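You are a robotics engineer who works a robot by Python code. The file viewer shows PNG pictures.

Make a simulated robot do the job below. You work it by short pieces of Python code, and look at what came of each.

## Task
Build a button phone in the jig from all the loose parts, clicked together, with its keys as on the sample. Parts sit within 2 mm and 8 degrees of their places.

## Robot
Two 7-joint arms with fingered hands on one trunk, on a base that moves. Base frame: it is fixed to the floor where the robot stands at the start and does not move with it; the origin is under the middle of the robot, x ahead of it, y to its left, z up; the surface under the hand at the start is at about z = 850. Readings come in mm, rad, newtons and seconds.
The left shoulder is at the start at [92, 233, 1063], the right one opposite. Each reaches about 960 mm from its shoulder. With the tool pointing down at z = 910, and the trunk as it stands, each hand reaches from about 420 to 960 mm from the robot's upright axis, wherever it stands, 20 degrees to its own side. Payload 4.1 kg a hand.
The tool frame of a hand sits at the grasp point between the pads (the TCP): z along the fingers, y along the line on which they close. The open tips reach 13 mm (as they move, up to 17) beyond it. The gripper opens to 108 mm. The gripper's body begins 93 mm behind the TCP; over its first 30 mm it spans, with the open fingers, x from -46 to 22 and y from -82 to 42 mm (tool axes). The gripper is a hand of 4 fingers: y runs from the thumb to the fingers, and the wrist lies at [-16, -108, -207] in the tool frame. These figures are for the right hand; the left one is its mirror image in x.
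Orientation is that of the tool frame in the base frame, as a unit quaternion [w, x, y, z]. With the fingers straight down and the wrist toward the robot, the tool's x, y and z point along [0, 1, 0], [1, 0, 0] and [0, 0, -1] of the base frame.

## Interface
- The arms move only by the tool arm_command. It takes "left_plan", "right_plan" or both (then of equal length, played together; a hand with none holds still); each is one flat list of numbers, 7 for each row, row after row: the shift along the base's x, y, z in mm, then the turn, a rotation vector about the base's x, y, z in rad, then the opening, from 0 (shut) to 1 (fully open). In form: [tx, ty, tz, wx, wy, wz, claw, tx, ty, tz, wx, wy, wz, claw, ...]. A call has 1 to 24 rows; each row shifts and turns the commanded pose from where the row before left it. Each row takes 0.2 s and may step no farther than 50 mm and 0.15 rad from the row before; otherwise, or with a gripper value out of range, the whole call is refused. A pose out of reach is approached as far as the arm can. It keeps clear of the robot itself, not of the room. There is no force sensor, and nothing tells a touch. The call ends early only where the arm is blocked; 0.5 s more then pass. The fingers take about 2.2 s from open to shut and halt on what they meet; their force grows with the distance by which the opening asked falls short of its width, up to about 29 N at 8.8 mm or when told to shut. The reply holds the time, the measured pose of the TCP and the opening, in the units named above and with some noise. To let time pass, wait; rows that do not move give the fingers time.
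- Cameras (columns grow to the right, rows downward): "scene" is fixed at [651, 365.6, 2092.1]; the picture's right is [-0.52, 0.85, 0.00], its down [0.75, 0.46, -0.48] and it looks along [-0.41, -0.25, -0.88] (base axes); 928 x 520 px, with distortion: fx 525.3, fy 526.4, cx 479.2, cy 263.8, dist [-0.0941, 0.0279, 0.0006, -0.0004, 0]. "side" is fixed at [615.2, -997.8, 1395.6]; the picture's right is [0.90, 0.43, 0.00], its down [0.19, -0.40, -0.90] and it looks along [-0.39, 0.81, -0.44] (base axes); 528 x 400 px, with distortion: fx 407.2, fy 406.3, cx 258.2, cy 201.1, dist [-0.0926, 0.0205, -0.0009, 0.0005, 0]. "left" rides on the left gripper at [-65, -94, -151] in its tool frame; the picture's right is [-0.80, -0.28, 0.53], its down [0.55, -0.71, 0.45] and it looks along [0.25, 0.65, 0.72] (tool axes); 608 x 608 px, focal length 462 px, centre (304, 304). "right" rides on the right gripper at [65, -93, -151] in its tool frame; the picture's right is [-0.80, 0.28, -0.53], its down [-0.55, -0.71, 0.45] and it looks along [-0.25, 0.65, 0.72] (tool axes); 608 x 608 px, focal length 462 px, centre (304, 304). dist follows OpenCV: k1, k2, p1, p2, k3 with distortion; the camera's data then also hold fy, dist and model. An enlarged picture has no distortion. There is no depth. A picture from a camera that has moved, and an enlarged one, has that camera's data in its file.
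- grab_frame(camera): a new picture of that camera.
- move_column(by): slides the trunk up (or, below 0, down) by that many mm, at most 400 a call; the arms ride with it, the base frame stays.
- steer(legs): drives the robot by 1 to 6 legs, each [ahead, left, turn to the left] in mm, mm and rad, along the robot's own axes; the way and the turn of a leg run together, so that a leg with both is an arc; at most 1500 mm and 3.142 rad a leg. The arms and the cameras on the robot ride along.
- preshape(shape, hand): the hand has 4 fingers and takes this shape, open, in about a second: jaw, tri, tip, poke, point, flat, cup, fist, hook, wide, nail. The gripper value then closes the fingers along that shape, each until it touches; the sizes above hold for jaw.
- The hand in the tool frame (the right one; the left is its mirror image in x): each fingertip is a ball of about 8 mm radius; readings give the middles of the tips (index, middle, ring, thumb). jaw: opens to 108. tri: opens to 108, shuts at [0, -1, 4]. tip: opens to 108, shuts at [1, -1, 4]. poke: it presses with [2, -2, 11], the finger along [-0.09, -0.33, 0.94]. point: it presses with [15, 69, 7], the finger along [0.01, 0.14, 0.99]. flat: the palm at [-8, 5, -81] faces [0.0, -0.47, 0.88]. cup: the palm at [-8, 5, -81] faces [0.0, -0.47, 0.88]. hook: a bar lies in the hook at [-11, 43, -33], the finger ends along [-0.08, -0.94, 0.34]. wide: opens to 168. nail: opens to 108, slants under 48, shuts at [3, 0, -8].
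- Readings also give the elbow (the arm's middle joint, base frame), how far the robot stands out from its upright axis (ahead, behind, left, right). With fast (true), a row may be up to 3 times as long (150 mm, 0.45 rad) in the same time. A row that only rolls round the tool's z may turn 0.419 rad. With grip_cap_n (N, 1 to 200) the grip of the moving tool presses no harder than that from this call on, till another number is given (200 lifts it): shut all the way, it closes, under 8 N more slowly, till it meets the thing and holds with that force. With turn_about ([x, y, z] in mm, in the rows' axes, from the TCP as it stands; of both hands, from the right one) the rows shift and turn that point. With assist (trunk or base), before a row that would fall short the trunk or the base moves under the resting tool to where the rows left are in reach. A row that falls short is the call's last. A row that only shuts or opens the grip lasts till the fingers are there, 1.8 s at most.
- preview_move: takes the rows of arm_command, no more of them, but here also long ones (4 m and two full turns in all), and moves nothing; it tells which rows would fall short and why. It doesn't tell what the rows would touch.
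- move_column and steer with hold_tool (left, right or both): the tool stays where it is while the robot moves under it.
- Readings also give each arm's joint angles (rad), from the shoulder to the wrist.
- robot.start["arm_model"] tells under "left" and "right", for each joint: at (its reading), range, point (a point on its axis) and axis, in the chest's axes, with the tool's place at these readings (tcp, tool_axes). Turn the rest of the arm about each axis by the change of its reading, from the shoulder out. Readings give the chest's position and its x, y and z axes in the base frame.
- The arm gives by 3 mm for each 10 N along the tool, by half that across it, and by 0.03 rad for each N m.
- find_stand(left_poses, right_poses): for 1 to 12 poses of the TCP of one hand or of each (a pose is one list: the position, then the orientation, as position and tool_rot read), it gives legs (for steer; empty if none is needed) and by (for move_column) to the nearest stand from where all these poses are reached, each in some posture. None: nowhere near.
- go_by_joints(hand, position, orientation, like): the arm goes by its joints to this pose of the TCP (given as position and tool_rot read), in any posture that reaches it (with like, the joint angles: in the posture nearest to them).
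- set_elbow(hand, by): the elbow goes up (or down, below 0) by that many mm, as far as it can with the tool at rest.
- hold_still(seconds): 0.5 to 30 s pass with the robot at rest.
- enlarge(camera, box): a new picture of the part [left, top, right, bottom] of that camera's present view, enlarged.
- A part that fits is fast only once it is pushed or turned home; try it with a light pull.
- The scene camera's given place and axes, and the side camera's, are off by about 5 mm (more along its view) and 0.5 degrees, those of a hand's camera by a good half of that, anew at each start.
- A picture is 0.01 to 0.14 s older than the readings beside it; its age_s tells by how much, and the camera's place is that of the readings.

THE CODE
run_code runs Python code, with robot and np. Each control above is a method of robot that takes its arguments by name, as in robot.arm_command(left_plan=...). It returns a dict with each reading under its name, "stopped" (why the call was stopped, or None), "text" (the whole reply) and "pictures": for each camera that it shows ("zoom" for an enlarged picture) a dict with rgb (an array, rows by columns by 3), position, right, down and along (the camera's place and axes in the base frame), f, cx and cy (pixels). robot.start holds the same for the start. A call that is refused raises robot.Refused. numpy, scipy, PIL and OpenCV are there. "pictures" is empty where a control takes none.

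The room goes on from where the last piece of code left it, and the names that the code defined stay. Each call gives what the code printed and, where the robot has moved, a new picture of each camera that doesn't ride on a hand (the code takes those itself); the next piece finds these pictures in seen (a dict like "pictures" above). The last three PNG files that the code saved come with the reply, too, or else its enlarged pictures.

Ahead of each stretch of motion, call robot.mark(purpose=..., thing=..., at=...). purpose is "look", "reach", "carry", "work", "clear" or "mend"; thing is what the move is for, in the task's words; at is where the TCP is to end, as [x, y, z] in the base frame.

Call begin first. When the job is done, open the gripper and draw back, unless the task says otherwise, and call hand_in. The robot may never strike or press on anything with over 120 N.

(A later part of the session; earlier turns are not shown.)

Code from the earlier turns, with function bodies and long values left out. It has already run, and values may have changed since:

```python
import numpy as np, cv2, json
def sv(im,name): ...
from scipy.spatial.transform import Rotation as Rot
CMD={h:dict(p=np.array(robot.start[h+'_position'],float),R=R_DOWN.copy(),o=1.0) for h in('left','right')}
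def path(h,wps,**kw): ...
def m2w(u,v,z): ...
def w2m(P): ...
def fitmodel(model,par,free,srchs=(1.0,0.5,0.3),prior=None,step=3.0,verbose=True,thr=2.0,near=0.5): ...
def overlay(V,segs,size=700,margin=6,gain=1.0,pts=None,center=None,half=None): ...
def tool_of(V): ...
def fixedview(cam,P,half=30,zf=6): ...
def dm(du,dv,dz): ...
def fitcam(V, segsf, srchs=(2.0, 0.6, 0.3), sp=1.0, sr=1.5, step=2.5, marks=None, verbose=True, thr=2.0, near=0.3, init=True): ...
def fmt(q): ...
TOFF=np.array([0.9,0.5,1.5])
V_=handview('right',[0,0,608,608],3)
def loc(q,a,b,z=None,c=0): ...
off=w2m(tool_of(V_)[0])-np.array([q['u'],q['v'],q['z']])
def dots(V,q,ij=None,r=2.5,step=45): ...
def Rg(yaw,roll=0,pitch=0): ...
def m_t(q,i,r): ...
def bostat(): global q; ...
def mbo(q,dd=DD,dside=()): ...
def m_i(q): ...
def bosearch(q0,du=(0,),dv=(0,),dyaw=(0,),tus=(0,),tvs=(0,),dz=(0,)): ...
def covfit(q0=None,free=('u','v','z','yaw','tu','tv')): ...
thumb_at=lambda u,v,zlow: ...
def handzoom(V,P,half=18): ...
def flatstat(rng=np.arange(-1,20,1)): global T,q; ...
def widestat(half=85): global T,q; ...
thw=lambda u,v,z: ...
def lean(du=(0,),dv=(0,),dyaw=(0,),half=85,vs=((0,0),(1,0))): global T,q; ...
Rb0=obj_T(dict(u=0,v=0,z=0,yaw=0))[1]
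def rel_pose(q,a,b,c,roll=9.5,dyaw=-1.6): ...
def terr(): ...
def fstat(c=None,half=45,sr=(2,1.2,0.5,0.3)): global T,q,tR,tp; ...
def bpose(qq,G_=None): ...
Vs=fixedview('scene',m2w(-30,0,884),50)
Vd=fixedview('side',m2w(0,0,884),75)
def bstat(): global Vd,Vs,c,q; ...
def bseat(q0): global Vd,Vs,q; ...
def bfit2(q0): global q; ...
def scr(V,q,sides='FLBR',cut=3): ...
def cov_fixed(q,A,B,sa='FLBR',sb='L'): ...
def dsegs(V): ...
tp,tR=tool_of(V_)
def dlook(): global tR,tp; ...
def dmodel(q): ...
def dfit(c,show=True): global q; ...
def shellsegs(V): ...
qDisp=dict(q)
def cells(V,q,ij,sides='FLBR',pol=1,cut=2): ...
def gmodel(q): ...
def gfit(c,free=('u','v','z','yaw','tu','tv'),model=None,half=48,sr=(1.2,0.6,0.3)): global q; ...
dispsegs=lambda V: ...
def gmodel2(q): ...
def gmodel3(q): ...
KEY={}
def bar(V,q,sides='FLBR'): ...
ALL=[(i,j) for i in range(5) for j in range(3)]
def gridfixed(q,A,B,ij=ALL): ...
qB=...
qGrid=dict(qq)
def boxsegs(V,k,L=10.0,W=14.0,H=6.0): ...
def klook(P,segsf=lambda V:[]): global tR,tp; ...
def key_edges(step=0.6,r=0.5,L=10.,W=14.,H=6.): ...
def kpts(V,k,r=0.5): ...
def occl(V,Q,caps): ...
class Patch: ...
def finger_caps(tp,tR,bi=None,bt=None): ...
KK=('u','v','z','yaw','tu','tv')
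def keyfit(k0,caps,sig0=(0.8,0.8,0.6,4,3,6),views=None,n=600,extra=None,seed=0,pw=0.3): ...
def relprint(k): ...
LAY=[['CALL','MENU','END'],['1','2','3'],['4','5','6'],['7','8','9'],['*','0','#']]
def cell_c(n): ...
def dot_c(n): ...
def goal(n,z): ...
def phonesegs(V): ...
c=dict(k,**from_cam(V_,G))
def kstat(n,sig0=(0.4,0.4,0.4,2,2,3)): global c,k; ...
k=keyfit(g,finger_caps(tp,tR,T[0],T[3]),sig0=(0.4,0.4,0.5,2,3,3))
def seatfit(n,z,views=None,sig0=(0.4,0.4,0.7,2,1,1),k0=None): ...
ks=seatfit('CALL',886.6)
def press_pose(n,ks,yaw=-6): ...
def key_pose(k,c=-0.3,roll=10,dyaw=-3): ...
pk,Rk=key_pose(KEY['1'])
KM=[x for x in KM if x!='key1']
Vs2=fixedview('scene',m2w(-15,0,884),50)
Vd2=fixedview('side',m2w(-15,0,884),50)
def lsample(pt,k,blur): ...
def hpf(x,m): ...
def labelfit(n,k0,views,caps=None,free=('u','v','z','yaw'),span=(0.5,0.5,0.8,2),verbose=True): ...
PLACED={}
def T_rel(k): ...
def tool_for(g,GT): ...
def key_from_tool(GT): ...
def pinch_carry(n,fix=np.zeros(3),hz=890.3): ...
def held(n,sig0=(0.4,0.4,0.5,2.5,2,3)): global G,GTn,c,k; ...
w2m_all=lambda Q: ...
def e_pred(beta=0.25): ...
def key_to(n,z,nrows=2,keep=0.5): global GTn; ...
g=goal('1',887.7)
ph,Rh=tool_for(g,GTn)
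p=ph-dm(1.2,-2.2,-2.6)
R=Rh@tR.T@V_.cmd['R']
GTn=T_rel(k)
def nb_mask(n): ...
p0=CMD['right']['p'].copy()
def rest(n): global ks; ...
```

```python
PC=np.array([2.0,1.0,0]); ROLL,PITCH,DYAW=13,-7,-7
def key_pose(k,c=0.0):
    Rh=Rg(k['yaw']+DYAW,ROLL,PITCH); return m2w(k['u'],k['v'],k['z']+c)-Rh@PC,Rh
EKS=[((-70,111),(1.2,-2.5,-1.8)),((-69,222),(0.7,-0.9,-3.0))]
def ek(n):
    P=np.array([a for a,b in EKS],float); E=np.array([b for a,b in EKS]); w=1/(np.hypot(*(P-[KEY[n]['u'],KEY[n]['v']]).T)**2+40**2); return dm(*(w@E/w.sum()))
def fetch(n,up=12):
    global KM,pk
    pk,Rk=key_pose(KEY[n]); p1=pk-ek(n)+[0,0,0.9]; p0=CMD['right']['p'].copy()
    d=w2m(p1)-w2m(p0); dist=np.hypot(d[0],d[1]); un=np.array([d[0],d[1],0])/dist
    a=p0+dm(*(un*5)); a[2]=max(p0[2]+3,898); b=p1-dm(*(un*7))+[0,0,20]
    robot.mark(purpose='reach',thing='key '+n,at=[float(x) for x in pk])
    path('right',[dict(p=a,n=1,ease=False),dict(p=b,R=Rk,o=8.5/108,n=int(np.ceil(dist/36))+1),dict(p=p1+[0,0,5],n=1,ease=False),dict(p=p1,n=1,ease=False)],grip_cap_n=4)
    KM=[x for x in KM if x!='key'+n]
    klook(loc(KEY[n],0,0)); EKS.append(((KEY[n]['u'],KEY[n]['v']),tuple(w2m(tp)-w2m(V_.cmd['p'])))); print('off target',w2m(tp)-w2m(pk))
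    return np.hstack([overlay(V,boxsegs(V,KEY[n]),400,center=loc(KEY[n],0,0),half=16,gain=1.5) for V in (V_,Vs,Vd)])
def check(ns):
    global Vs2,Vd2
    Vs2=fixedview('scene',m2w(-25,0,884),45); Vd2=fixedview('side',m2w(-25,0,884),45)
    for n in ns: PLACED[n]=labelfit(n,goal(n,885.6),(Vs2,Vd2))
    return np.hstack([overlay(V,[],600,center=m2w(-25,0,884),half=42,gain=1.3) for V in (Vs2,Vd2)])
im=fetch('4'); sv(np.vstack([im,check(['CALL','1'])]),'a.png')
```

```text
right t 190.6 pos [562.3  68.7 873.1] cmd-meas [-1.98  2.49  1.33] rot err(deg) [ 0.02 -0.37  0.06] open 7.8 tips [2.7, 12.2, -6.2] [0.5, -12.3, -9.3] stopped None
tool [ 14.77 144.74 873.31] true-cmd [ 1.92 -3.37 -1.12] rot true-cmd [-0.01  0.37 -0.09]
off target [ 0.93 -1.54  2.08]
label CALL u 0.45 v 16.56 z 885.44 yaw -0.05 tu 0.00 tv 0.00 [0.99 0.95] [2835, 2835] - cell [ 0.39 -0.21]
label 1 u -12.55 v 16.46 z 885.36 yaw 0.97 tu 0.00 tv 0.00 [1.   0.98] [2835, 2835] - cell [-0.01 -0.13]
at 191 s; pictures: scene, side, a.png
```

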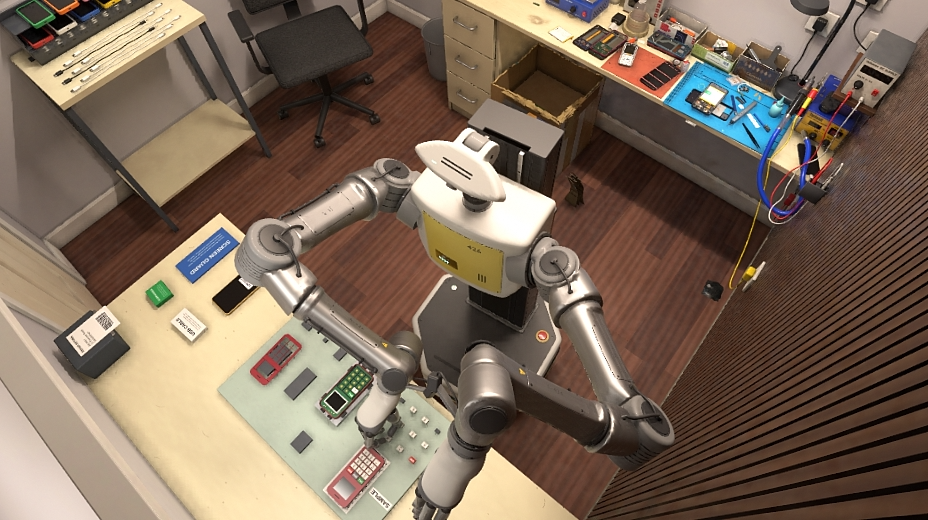

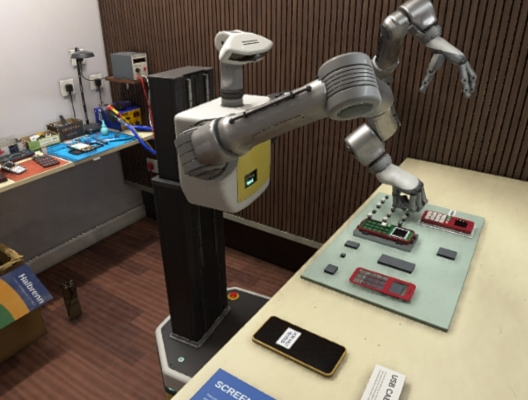

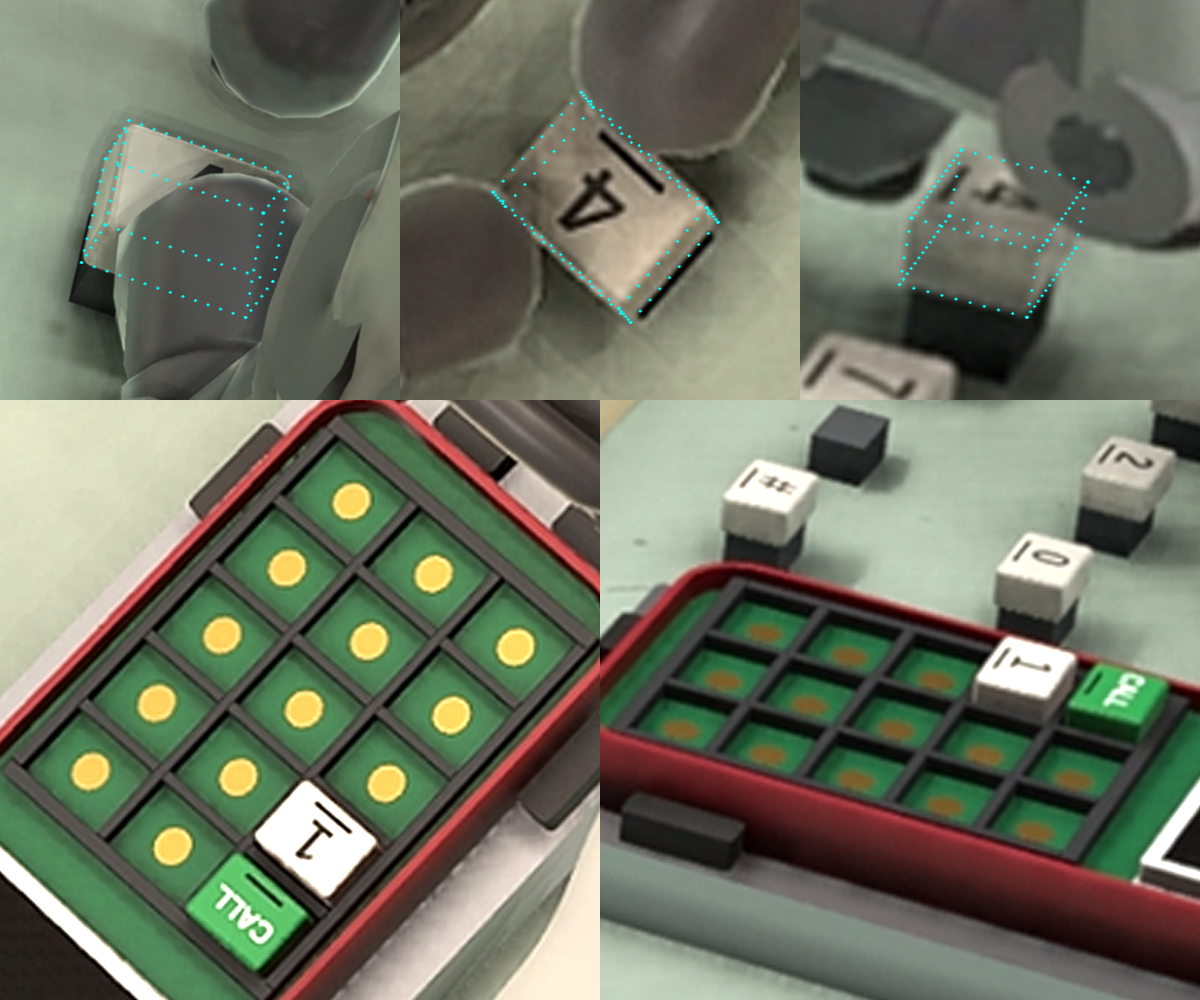

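```python
def regrid(verbose=True):
    global qGrid,qB,qDn
    free=[x for x in ALL if LAY[x[0]][x[1]] not in PLACED]
    Vs5=fixedview('scene',m2w(34,0,883),32)
    qDn=fitmodel(lambda q:scr(Vs5,dict(q,sl=31.65,sw=39.4)),dict(qDisp,u=34,v=0,z=882.7,tu=0,tv=0,yaw=0),['u','v','yaw'],srchs=(1.2,0.6,0.3),step=1.0,verbose=False)
    if len(free)>=3:
        qB=fitmodel(lambda q:dots(Vs2,q,free,r=2.62,step=30),qB,['u','v','yaw'],srchs=(1.0,0.6,0.3),step=1.5,verbose=False)
    if verbose: print('board',fmt(qB),'| display',fmt(qDn))
qB0=dict(qB); qGrid0=dict(qGrid); regrid()
g2=fitmodel(lambda q:gridfixed(q,Vs2,Vd2,[x for x in ALL if x[1]>0 or x[0]>2]),qGrid,['u','v','yaw'],srchs=(0.8,0.4,0.3),step=1.5,verbose=False); print('grid',fmt(g2),'was',fmt(qGrid0),'board was',fmt(qB0))
```

```text
board u 0.21 v -0.26 z 879.60 yaw -0.02 tu 0.00 tv 0.00 | display u 34.32 v -0.01 z 882.70 yaw -0.15 tu 0.00 tv 0.00
grid u -24.82 v -0.38 z 881.96 yaw 0.74 tu 0.00 tv 0.00 was u -24.89 v -0.20 z 881.96 yaw 0.85 tu 0.00 tv 0.00 board was u 0.16 v -0.03 z 879.60 yaw 0.08 tu 0.00 tv 0.00
at 191 s; pictures: 1951_zoom.png
```

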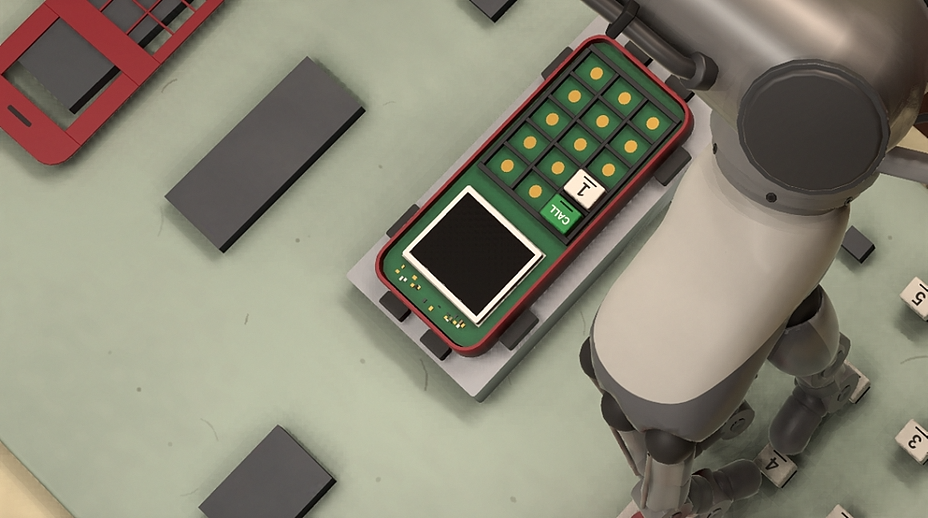

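```python
qGrid=dict(qGrid,u=-24.83,v=-0.40,yaw=0.75)
GT=(np.array([2.1,1.0,0.0]),(Rg(-7.5,13.5,-7)).T@Rb0)
EP=dm(1.3,-2.3,-2.4); OFFS=np.array([-2.5,-2.5,6.5])
def pinch_carry(n):
    global GTn
    fix=pk-tp; p0=CMD['right']['p']+fix
    path('right',[dict(p=p0,n=1),dict(n=1),dict(o=0,n=1,olin=False),dict(n=1)],grip_cap_n=4)
    ph,Rh=tool_for(goal(n,887.2),GT); robot.mark(purpose='carry',thing='key '+n,at=[float(x) for x in ph])
    ph=ph-EP+dm(*OFFS); d=w2m(ph)-w2m(p0); dist=np.hypot(d[0],d[1]); un=np.array([d[0],d[1],0])/dist
    a=p0+dm(*(un*10)); a[2]=897; b=ph+[0,0,3]
    path('right',[dict(p=p0+[0,0,8],n=1,ease=False),dict(p=a,n=1,ease=False),dict(p=b,R=Rh,n=int(np.ceil(dist/32))+1),dict(p=ph,n=1)])
    GTn=GT
def held(n,sig0=(0.4,0.4,0.5,2.5,2.5,3),z=888):
    global k,c
    klook(loc(goal(n,z),0,0),phonesegs)
    c=key_from_tool(GTn); print('rigid',fmt(c))
    caps=finger_caps(tp,tR); k=keyfit(c,caps,sig0=sig0,extra=nb_mask(n)); print('fit  ',fmt(k),round(k['score'],2),k['n']); relprint(k)
    kl=labelfit(n,{a:k[a] for a in KK},(Vs,),caps,free=('u','v'),span=(0.3,0.3),verbose=False); print('label - fit %.2f %.2f'%(kl['u']-k['u'],kl['v']-k['v']),kl['ncc'])
    print('bottom - cell',w2m(loc(k,0,0,c=-6))-cell_c(n))
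    sv(k['im'],'a.png')
pinch_carry('4'); held('4',z=893)
```

```text
right t 192.1 pos [560.7  70.2 872.3] cmd-meas [-1.08  2.65  0.05] rot err(deg) [-0.05 -0.28  0.07] open 2.1 tips [3.5, 9.6, -7.1] [2.4, -9.7, -9.7] stopped None
right t 194.4 pos [500.8 -57.1 892.3] cmd-meas [-2.29  1.95  3.19] rot err(deg) [ 0.05 -0.26  0.1 ] open 2.0 tips [3.5, 9.6, -7.1] [2.4, -9.7, -9.7] stopped None
tool [-27.51  12.11 892.29] true-cmd [ 2.41 -2.02 -3.2 ] rot true-cmd [-0.13  0.09 -0.16]
rigid u -26.34 v 14.03 z 892.89 yaw 0.49 tu -0.07 tv -0.14
fit   u -25.74 v 14.19 z 893.65 yaw 4.46 tu 1.09 tv -5.23 1.31 [32, 53, 44]
key in tool [ 2.48  1.66 -0.61] hand rel (yaw, roll, pitch) [-11.91  18.27  -4.83]
label - fit -0.04 -0.19 [0.89]
bottom - cell [-0.54 -2.55  5.72]
at 194 s; pictures: scene, side, a.png
```

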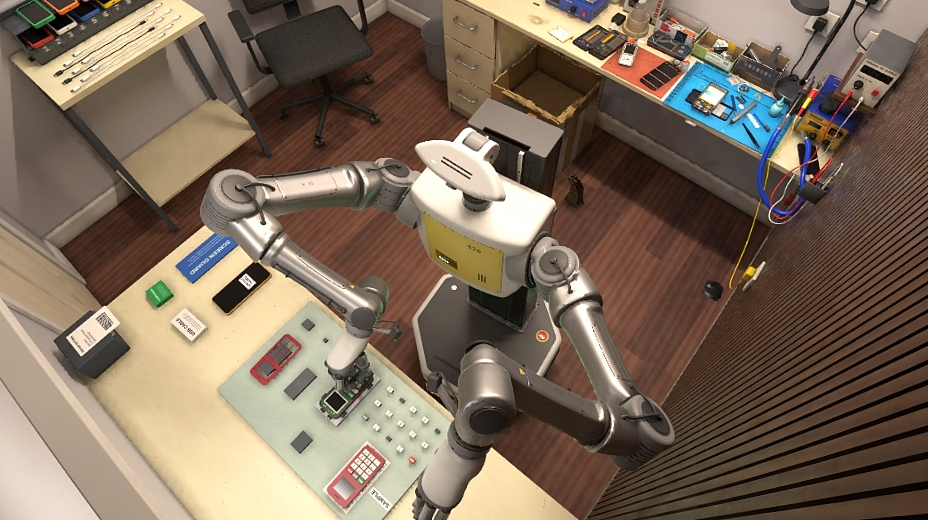

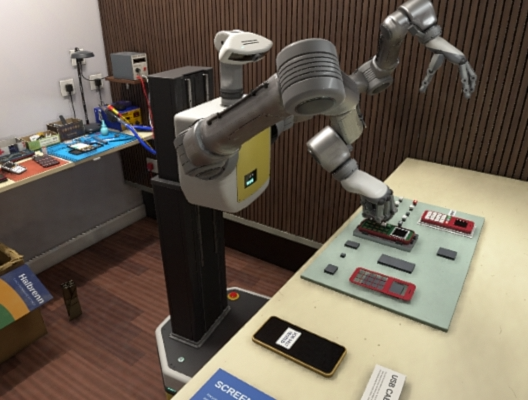

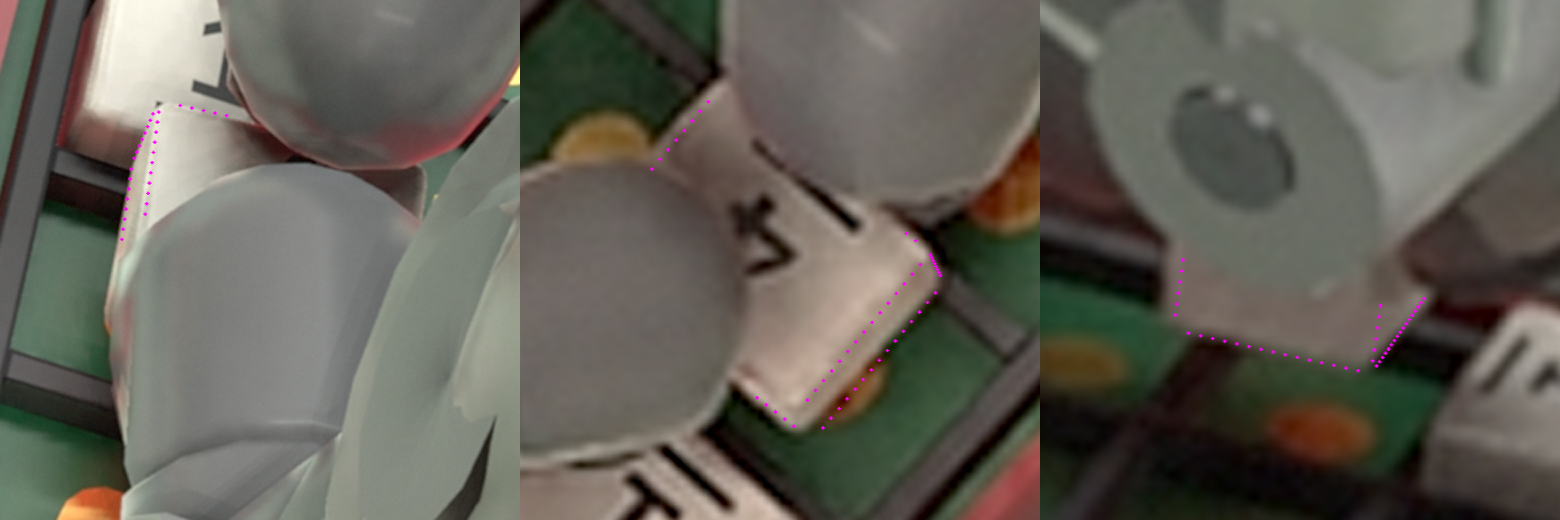

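```python
ED=[np.array([1.6,-2.6,-2.0])]
def insert(n,z=887.2,keep=0.5):
    global GTn
    GTn=T_rel(k); g0=goal(n,z); g=dict(g0,tu=k['tu']*keep,tv=k['tv']*keep)
    b=w2m(loc(g,0,0,c=-6)); g['u']+=g0['u']-b[0]; g['v']+=g0['v']-b[1]
    ph,Rh=tool_for(g,GTn); p=ph-dm(*np.mean(ED[-4:],0)); R=Rh@tR.T@V_.cmd['R']; print('step',w2m(p)-w2m(CMD['right']['p']))
    path('right',[dict(p=p+dm(*(OFFS*0.7)),R=R,n=1),dict(p=p+dm(*(OFFS*0.25)),n=1),dict(p=p,n=1)])
    held(n,sig0=(0.3,0.3,0.4,1.5,2,2.5))
insert('4')
```

```text
step [ 1.39  3.1  -7.72]
right t 195.4 pos [502.7 -54.3 886.2] cmd-meas [-2.36  2.01  1.57] rot err(deg) [ 0.3   0.11 -0.21] open 2.2 tips [3.5, 9.6, -7.1] [2.4, -9.7, -9.7] stopped None
tool [-26.72  14.84 884.8 ] true-cmd [ 1.81 -2.38 -2.98] rot true-cmd [-0.31 -0.1   0.09]
rigid u -24.82 v 16.74 z 886.23 yaw 0.90 tu 0.77 tv -2.77
fit   u -24.91 v 16.90 z 886.49 yaw 1.59 tu 1.99 tv -6.86 1.76 [13, 35, 14]
key in tool [ 2.69  1.57 -0.84] hand rel (yaw, roll, pitch) [-12.74  21.99  -2.71]
label - fit 0.11 0.20 [0.89]
bottom - cell [ 0.36 -0.01 -1.42]
at 198 s; pictures: scene, side, a.png
```

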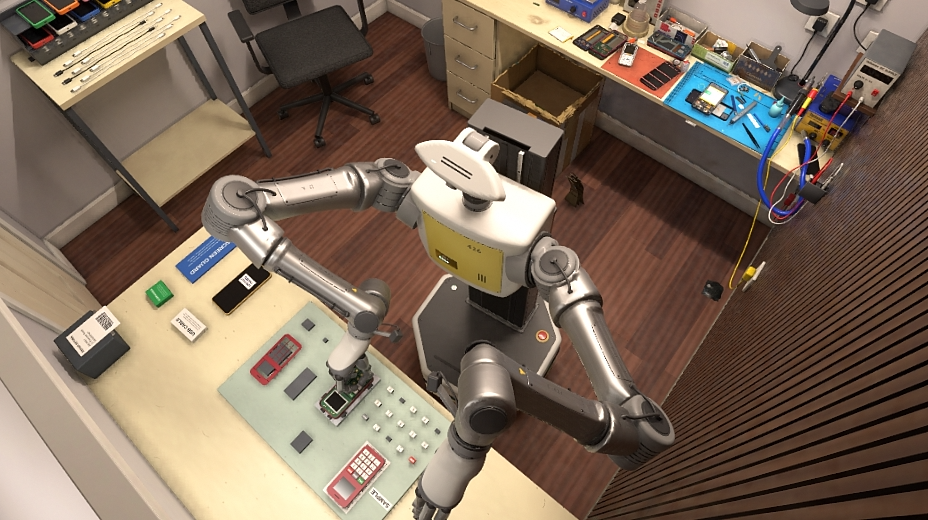

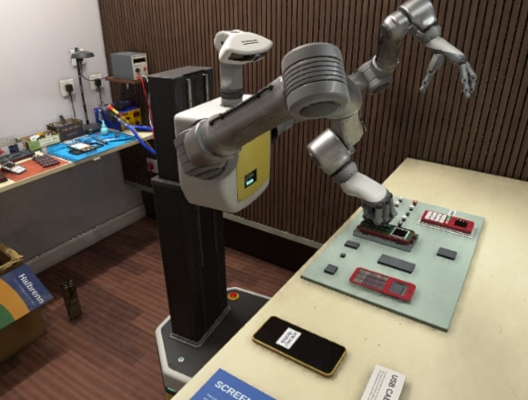

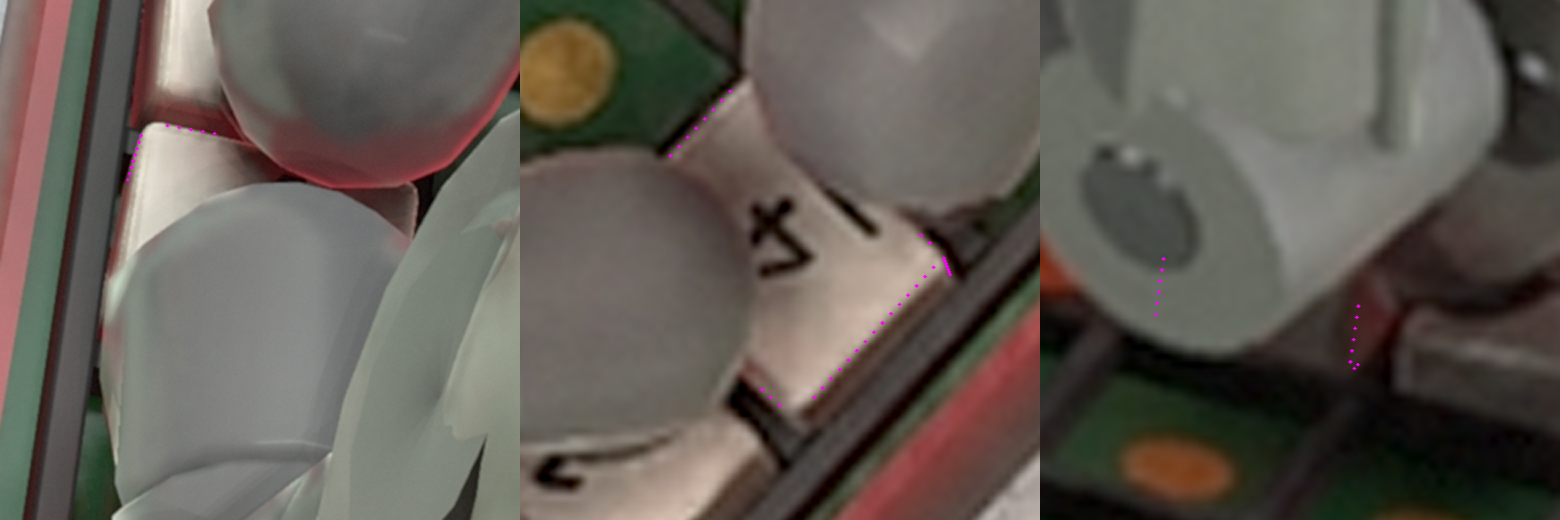

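```python
ED=[np.array([1.8,-2.4,-2.8])]
def release(n):
    p0=CMD['right']['p'].copy()
    robot.mark(purpose='clear',thing='key '+n,at=[float(x) for x in p0+[0,0,12]])
    path('right',[dict(p=p0+dm(-0.3,0,0.4),o=5.5/108,n=1,olin=False),dict(n=1),dict(p=p0+dm(-0.3,0,5),n=1,ease=False)])
release('4'); im=fetch('7'); sv(np.vstack([im,check(['CALL','1','4'])]),'a.png'); regrid()
```

```text
right t 199.2 pos [501.8 -53.4 890.9] cmd-meas [-1.76  1.16  1.87] rot err(deg) [ 0.38  0.02 -0.31] open 4.7 tips [2.9, 10.9, -8.0] [1.2, -11.4, -8.8] stopped None
right t 201.0 pos [554.5  34.6 871.2] cmd-meas [-0.04  1.22  2.39] rot err(deg) [-0.07  0.15 -0.06] open 7.3 tips [3.3, 12.2, -6.1] [1.5, -13.2, -9.1] stopped None
tool [ 13.24 109.28 870.66] true-cmd [ 1.05 -2.99 -2.93] rot true-cmd [ 0.01 -0.05 -0.04]
off target [-0.59 -0.05 -0.58]
label CALL u 0.46 v 16.58 z 885.44 yaw 0.17 tu 0.00 tv 0.00 [0.56 0.95] [2835, 2835] - cell [0.31 0.05]
label 1 u -11.88 v 15.85 z 885.62 yaw -0.10 tu 0.00 tv 0.00 [0.36 0.99] [2835, 2835] - cell [ 0.56 -0.51]
label 4 u -24.70 v 15.60 z 885.72 yaw -1.73 tu 0.00 tv 0.00 [0.07 0.98] [2835, 2835] - cell [ 0.35 -0.6 ]
board u 0.23 v -0.25 z 879.60 yaw -0.04 tu 0.00 tv 0.00 | display u 34.35 v 0.02 z 882.70 yaw -0.47 tu 0.00 tv 0.00
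at 201 s; pictures: scene, side, a.png
```

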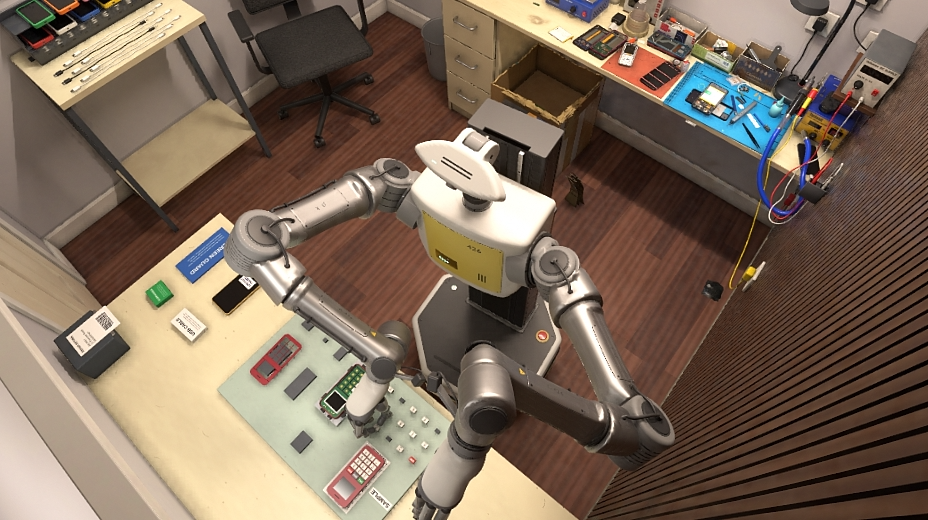

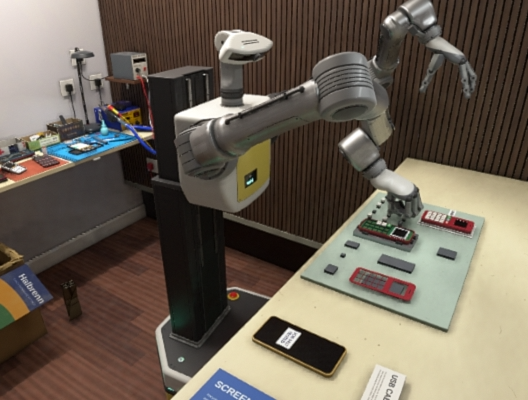

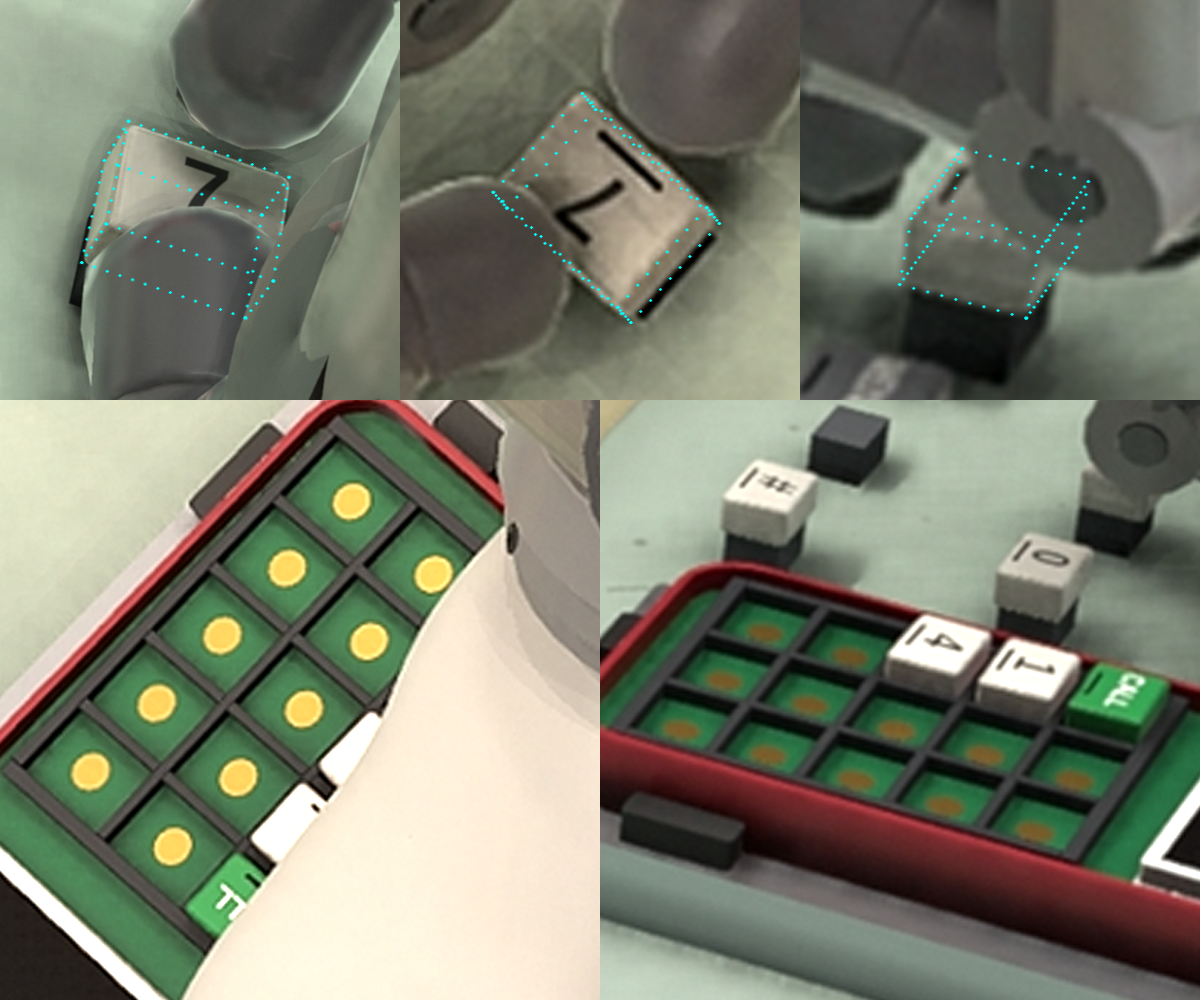

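```python
CAP=2.8
def pinch_carry(n):
    global GTn
    fix=pk-tp; p0=CMD['right']['p']+fix
    path('right',([dict(p=p0,n=1),dict(n=1)] if np.abs(fix).max()>0.45 else [])+[dict(o=0,n=1,olin=False),dict(n=1)],grip_cap_n=CAP); p0=CMD['right']['p'].copy()
    ph,Rh=tool_for(goal(n,887.2),GT); robot.mark(purpose='carry',thing='key '+n,at=[float(x) for x in ph])
    ph=ph-dm(*np.mean(ED[-4:],0))+dm(*OFFS); d=w2m(ph)-w2m(p0); dist=np.hypot(d[0],d[1]); un=np.array([d[0],d[1],0])/dist
    a=p0+dm(*(un*10)); a[2]=897; b=ph+[0,0,3]
    path('right',[dict(p=p0+[0,0,8],n=1,ease=False),dict(p=a,n=1,ease=False),dict(p=b,R=Rh,n=int(np.ceil(dist/32))+1),dict(p=ph,n=1)])
    GTn=GT
GT=(np.array([2.4,1.5,-0.6]),(Rg(-11,16,-5)).T@Rb0)
pinch_carry('7'); held('7',z=893)
```

```text
right t 202.4 pos [556.1  32.4 872.4] cmd-meas [-1.05  3.39  1.76] rot err(deg) [-0.14  0.24 -0.05] open 2.0 tips [3.4, 9.4, -7.2] [1.8, -11.1, -8.1] stopped None
right t 204.4 pos [486.6 -55.8 894.2] cmd-meas [-1.61  2.69  0.94] rot err(deg) [ 0.17 -0.05 -0.01] open 1.8 tips [3.4, 9.4, -7.2] [1.8, -11.1, -8.1] stopped None
tool [-41.51  11.22 893.63] true-cmd [ 2.09 -2.95 -1.51] rot true-cmd [-0.22 -0.03 -0.18]
rigid u -39.76 v 13.08 z 894.98 yaw 0.47 tu 0.06 tv -0.22
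fit   u -41.03 v 13.09 z 894.24 yaw -3.33 tu 1.73 tv 1.96 1.45 [35, 54, 43]
key in tool [ 2.02  0.19 -0.05] hand rel (yaw, roll, pitch) [-7.04 13.64 -3.63]
label - fit -0.23 -0.07 [0.81]
bottom - cell [-3.19 -2.75  6.29]
at 204 s; pictures: scene, side, a.png
```

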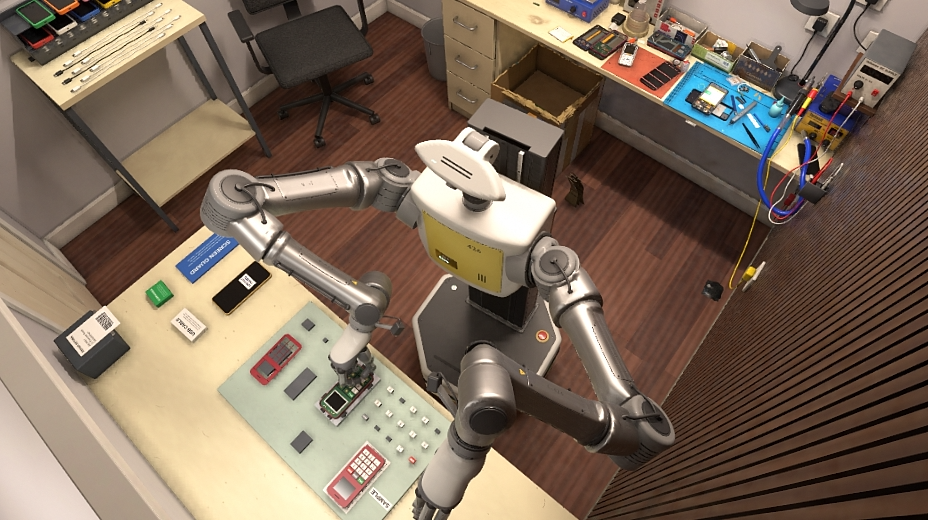

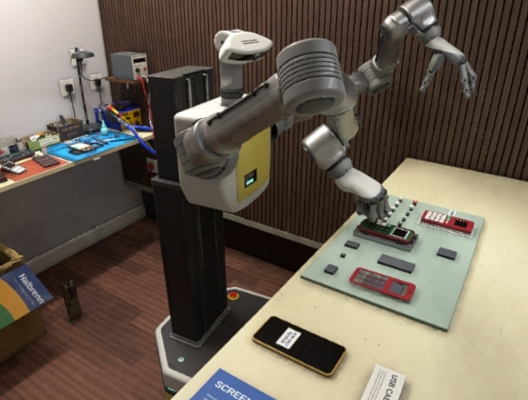

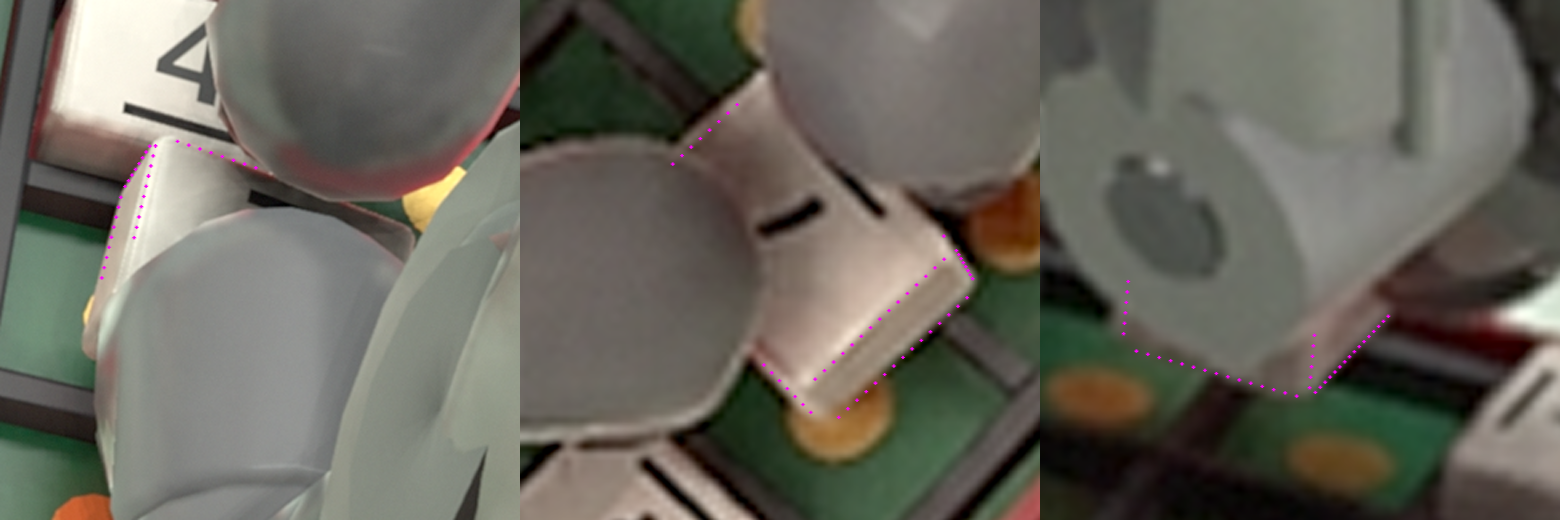

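```python
k['u']-=0.15
def held(n,sig0=(0.4,0.4,0.5,2.5,2.5,3),z=888):
    global k,c,off
    klook(loc(goal(n,z),0,0),phonesegs)
    c=key_from_tool(GTn); print('rigid',fmt(c))
    caps=finger_caps(tp,tR); k=keyfit(c,caps,sig0=sig0,extra=nb_mask(n)); print('fit  ',fmt(k),round(k['score'],2),k['n'])
    kl=labelfit(n,{a:k[a] for a in KK},(Vs,),caps,free=('u','v'),span=(0.3,0.3),verbose=False); print('label - fit %.2f %.2f'%(kl['u']-k['u'],kl['v']-k['v']),kl['ncc'])
    if kl['ncc'][0]>0.6:
        for a in 'uv': k[a]+=0.6*float(np.clip(kl[a]-k[a],-0.35,0.35))
    relprint(k); off=w2m(loc(k,0,0,c=-6))-cell_c(n); print('bottom - cell',off)
    sv(k['im'],'a.png')
insert('7')
```

```text
step [ 3.95  2.36 -5.71]
right t 205.3 pos [492.2 -52.3 888.2] cmd-meas [-2.96  0.95  1.22] rot err(deg) [ 0.05  0.15 -0.07] open 1.8 tips [3.4, 9.4, -7.2] [1.8, -11.1, -8.1] stopped None
tool [-37.31  14.83 887.9 ] true-cmd [ 2.34 -1.7  -1.53] rot true-cmd [-0.14 -0.15 -0.03]
rigid u -37.11 v 16.73 z 888.48 yaw 0.79 tu 0.95 tv 1.08
fit   u -37.01 v 16.46 z 888.70 yaw 1.95 tu 2.01 tv 2.21 1.18 [33, 52, 44]
label - fit -0.41 -0.04 [0.84]
key in tool [ 1.75 -0.02 -0.38] hand rel (yaw, roll, pitch) [-8.15 12.35 -2.77]
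bottom - cell [0.63 0.64 0.75]
at 205 s; pictures: scene, side, a.png
```

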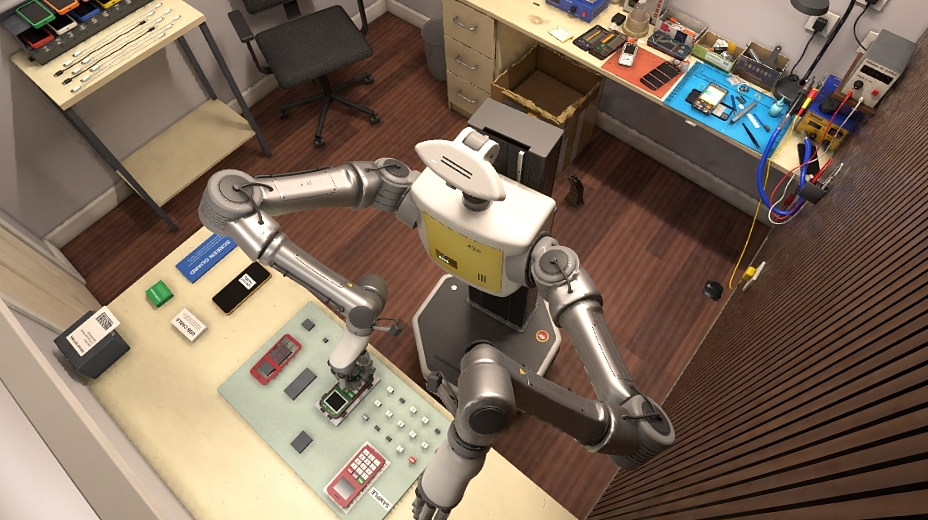

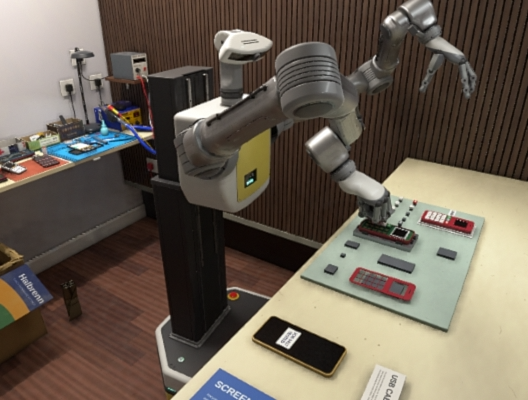

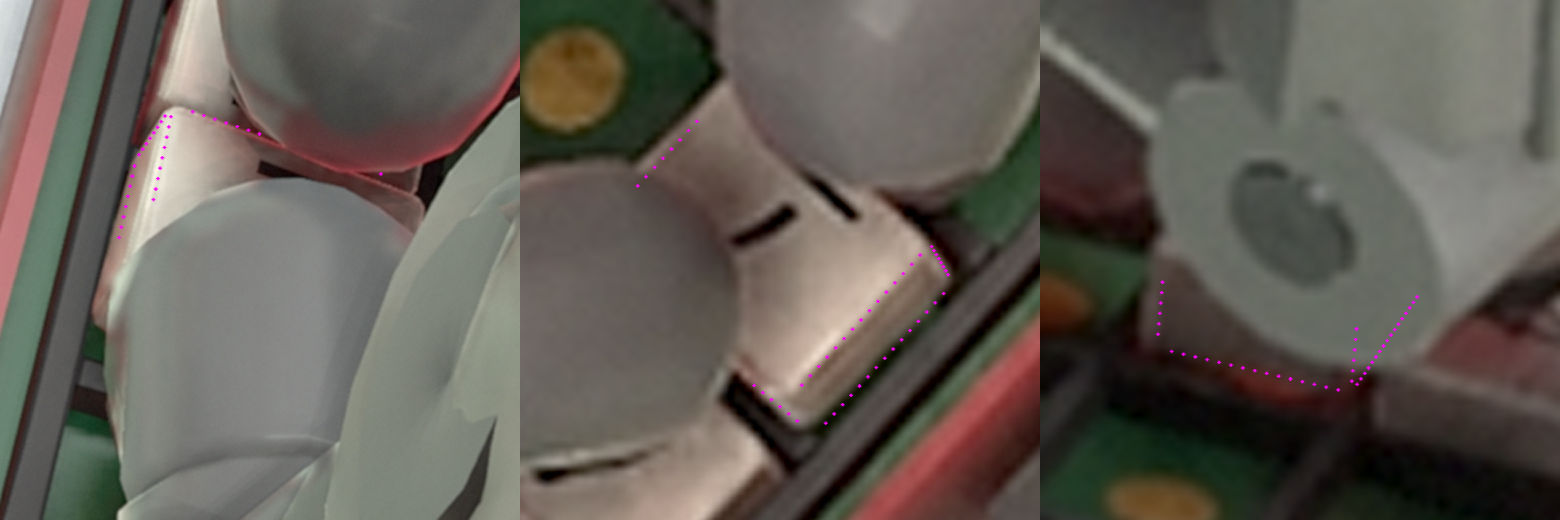

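```python
print(fmt(qB))
dd=fitmodel(lambda q:scr(V_,dict(q,sl=31.85,sw=39.8),'FLB'),dict(qDisp,u=34,v=0,z=882.7,tu=0,tv=0,yaw=0),['u','v','yaw'],srchs=(1.2,0.6,0.3),step=1.0); 
Vs5=fixedview('scene',m2w(34,0,883),32); Vd5=fixedview('side',m2w(34,0,883),32)
d2=fitmodel(lambda q:scr(Vs5,dict(q,sl=31.65,sw=39.4))+scr(Vd5,dict(q,sl=31.65,sw=39.4)),dd,['u','v','z','yaw'],srchs=(1.2,0.6,0.3),step=1.0)
fitcam(V_,lambda V:[],marks=KM,srchs=(3,1),verbose=True)
for nn in ('CALL',):
    print(nn,fmt(PLACED[nn])); kk=labelfit(nn,PLACED[nn],(V_,),finger_caps(tp,tR),free=('u','v'),span=(0.3,0.3))
sv(overlay(V_,scr(V_,d2)+boxsegs(V_,PLACED['CALL'])+cells(V_,qGrid,ALL,sides='FL'),900,center=m2w(-10,5,884),half=45,gain=1.2),'a.png')
```

```text
u 0.23 v -0.25 z 879.60 yaw -0.04 tu 0.00 tv 0.00
{'u': 33.95, 'v': -0.08, 'yaw': -0.35} | edges 15:0.02/0.00 25:0.00/0.00 6:0.10/0.00
{'u': 34.35, 'v': -0.83, 'z': 882.99, 'yaw': -0.24} | edges 6:-0.03/0.03 - 1:-0.12/0.00 - 30:0.00/0.01 7:-0.01/0.00 19:0.01/0.01 5:-0.01/0.01
true-read [-1.04 -1.17  0.03 -1.63  0.95 -1.4 ] tool(m) [-37.44  14.72 888.23] | edges  | marks mat0:0.05 mat11:0.08 mat14:0.07 keyMENU:0.09 key2:0.01 key0:0.01 key#:0.02 tab0:0.06 tab1:0.04 tab2:0.08 tab3:0.03 tab8:0.05
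CALL u 0.46 v 16.58 z 885.44 yaw 0.17 tu 0.00 tv 0.00
label CALL u 0.62 v 16.69 z 885.44 yaw 0.17 tu 0.00 tv 0.00 [0.72] [1682] - cell [0.47 0.16]
at 205 s; pictures: a.png
```

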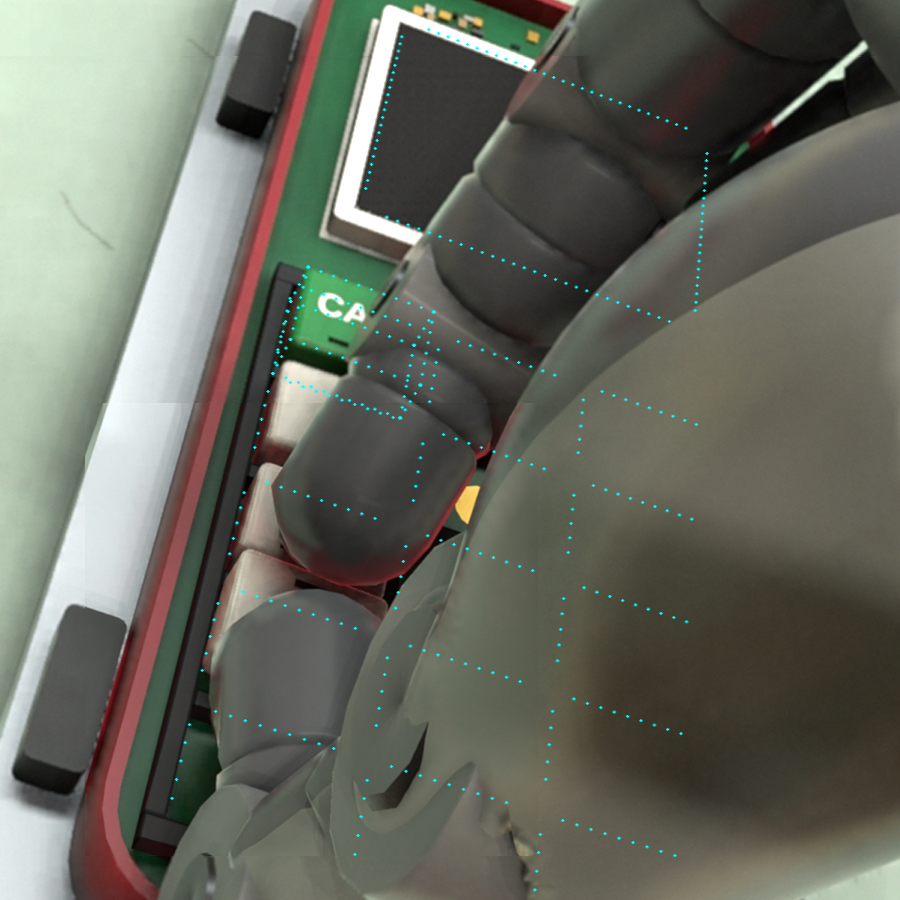

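```python
DH=fitmodel(lambda q:scr(V_,q,'FLB'),dict(dd,sl=31.85,sw=39.8),['u','v','yaw','sl'],srchs=(1.2,0.6,0.3),step=1.0)
def phonesegs(V): return scr(V,DH,'FLB')
tp,tR=tool_of(V_)
k=keyfit({a:k[a] for a in KK},finger_caps(tp,tR),sig0=(0.3,0.3,0.4,1.5,2,2.5),extra=nb_mask('7')); print(fmt(k)); relprint(k)
kl=labelfit('7',{a:k[a] for a in KK},(Vs,),finger_caps(tp,tR),free=('u','v'),span=(0.3,0.3))
for a in 'uv': k[a]+=0.6*float(np.clip(kl[a]-k[a],-0.35,0.35))
off=w2m(loc(k,0,0,c=-6))-cell_c('7'); print(off)
def mend_step(n,gain=1.25):
    global GTn
    GTn=T_rel(k); g=goal(n,887.1); b=w2m(loc(k,0,0,c=-6)); d=np.array([g['u']-b[0],g['v']-b[1],min(0,887.1-k['z'])]); d[:2]*=gain
    dy=float(np.clip(g['yaw']-k['yaw'],-3,3))*0.7; R=Rot.from_euler('z',dy,degrees=True).as_matrix()@CMD['right']['R']
    p0=CMD['right']['p'].copy(); print('step',d,dy)
    path('right',[dict(p=p0+dm(d[0],d[1],min(0,888.3-k['z'])),R=R,n=1),dict(p=p0+dm(*d),n=1)])
    held(n,sig0=(0.3,0.3,0.4,1.5,2,2.5))
mend_step('7')
```

```text
{'u': 34.16, 'v': -0.22, 'yaw': -0.33, 'sl': 31.71} | edges 15:0.00/0.01 25:-0.00/0.00 6:0.00/0.01
u -37.06 v 16.51 z 888.80 yaw 1.47 tu 2.55 tv 1.47
key in tool [ 1.91  0.22 -0.06] hand rel (yaw, roll, pitch) [-7.71 13.   -2.07]
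label 7 u -37.29 v 16.40 z 888.80 yaw 1.47 tu 2.55 tv 1.47 [0.84] [1519] - cell [0.36 0.37]
[0.71 0.57 0.85]
step [-0.77 -0.59 -1.7 ] -0.5772459740132249
right t 206.0 pos [490.2 -53.8 887.5] cmd-meas [-1.81  1.98  0.23] rot err(deg) [ 0.02  0.11 -0.24] open 2.0 tips [3.4, 9.4, -7.2] [1.8, -11.1, -8.1] stopped None
tool [-37.97  13.59 886.62] true-cmd [ 2.45 -2.35 -1.11] rot true-cmd [-0.13 -0.08  0.05]
rigid u -37.71 v 15.32 z 887.18 yaw 0.95 tu 2.53 tv 1.49
fit   u -37.69 v 16.09 z 887.38 yaw -0.86 tu 3.82 tv -1.83 1.37 [31, 67, 37]
label - fit 0.14 -0.06 [0.83]
key in tool [ 2.6   0.13 -0.09] hand rel (yaw, roll, pitch) [-5.96 16.24 -0.39]
bottom - cell [ 0.43 -0.17 -0.56]
at 206 s; pictures: scene, side, a.png
```

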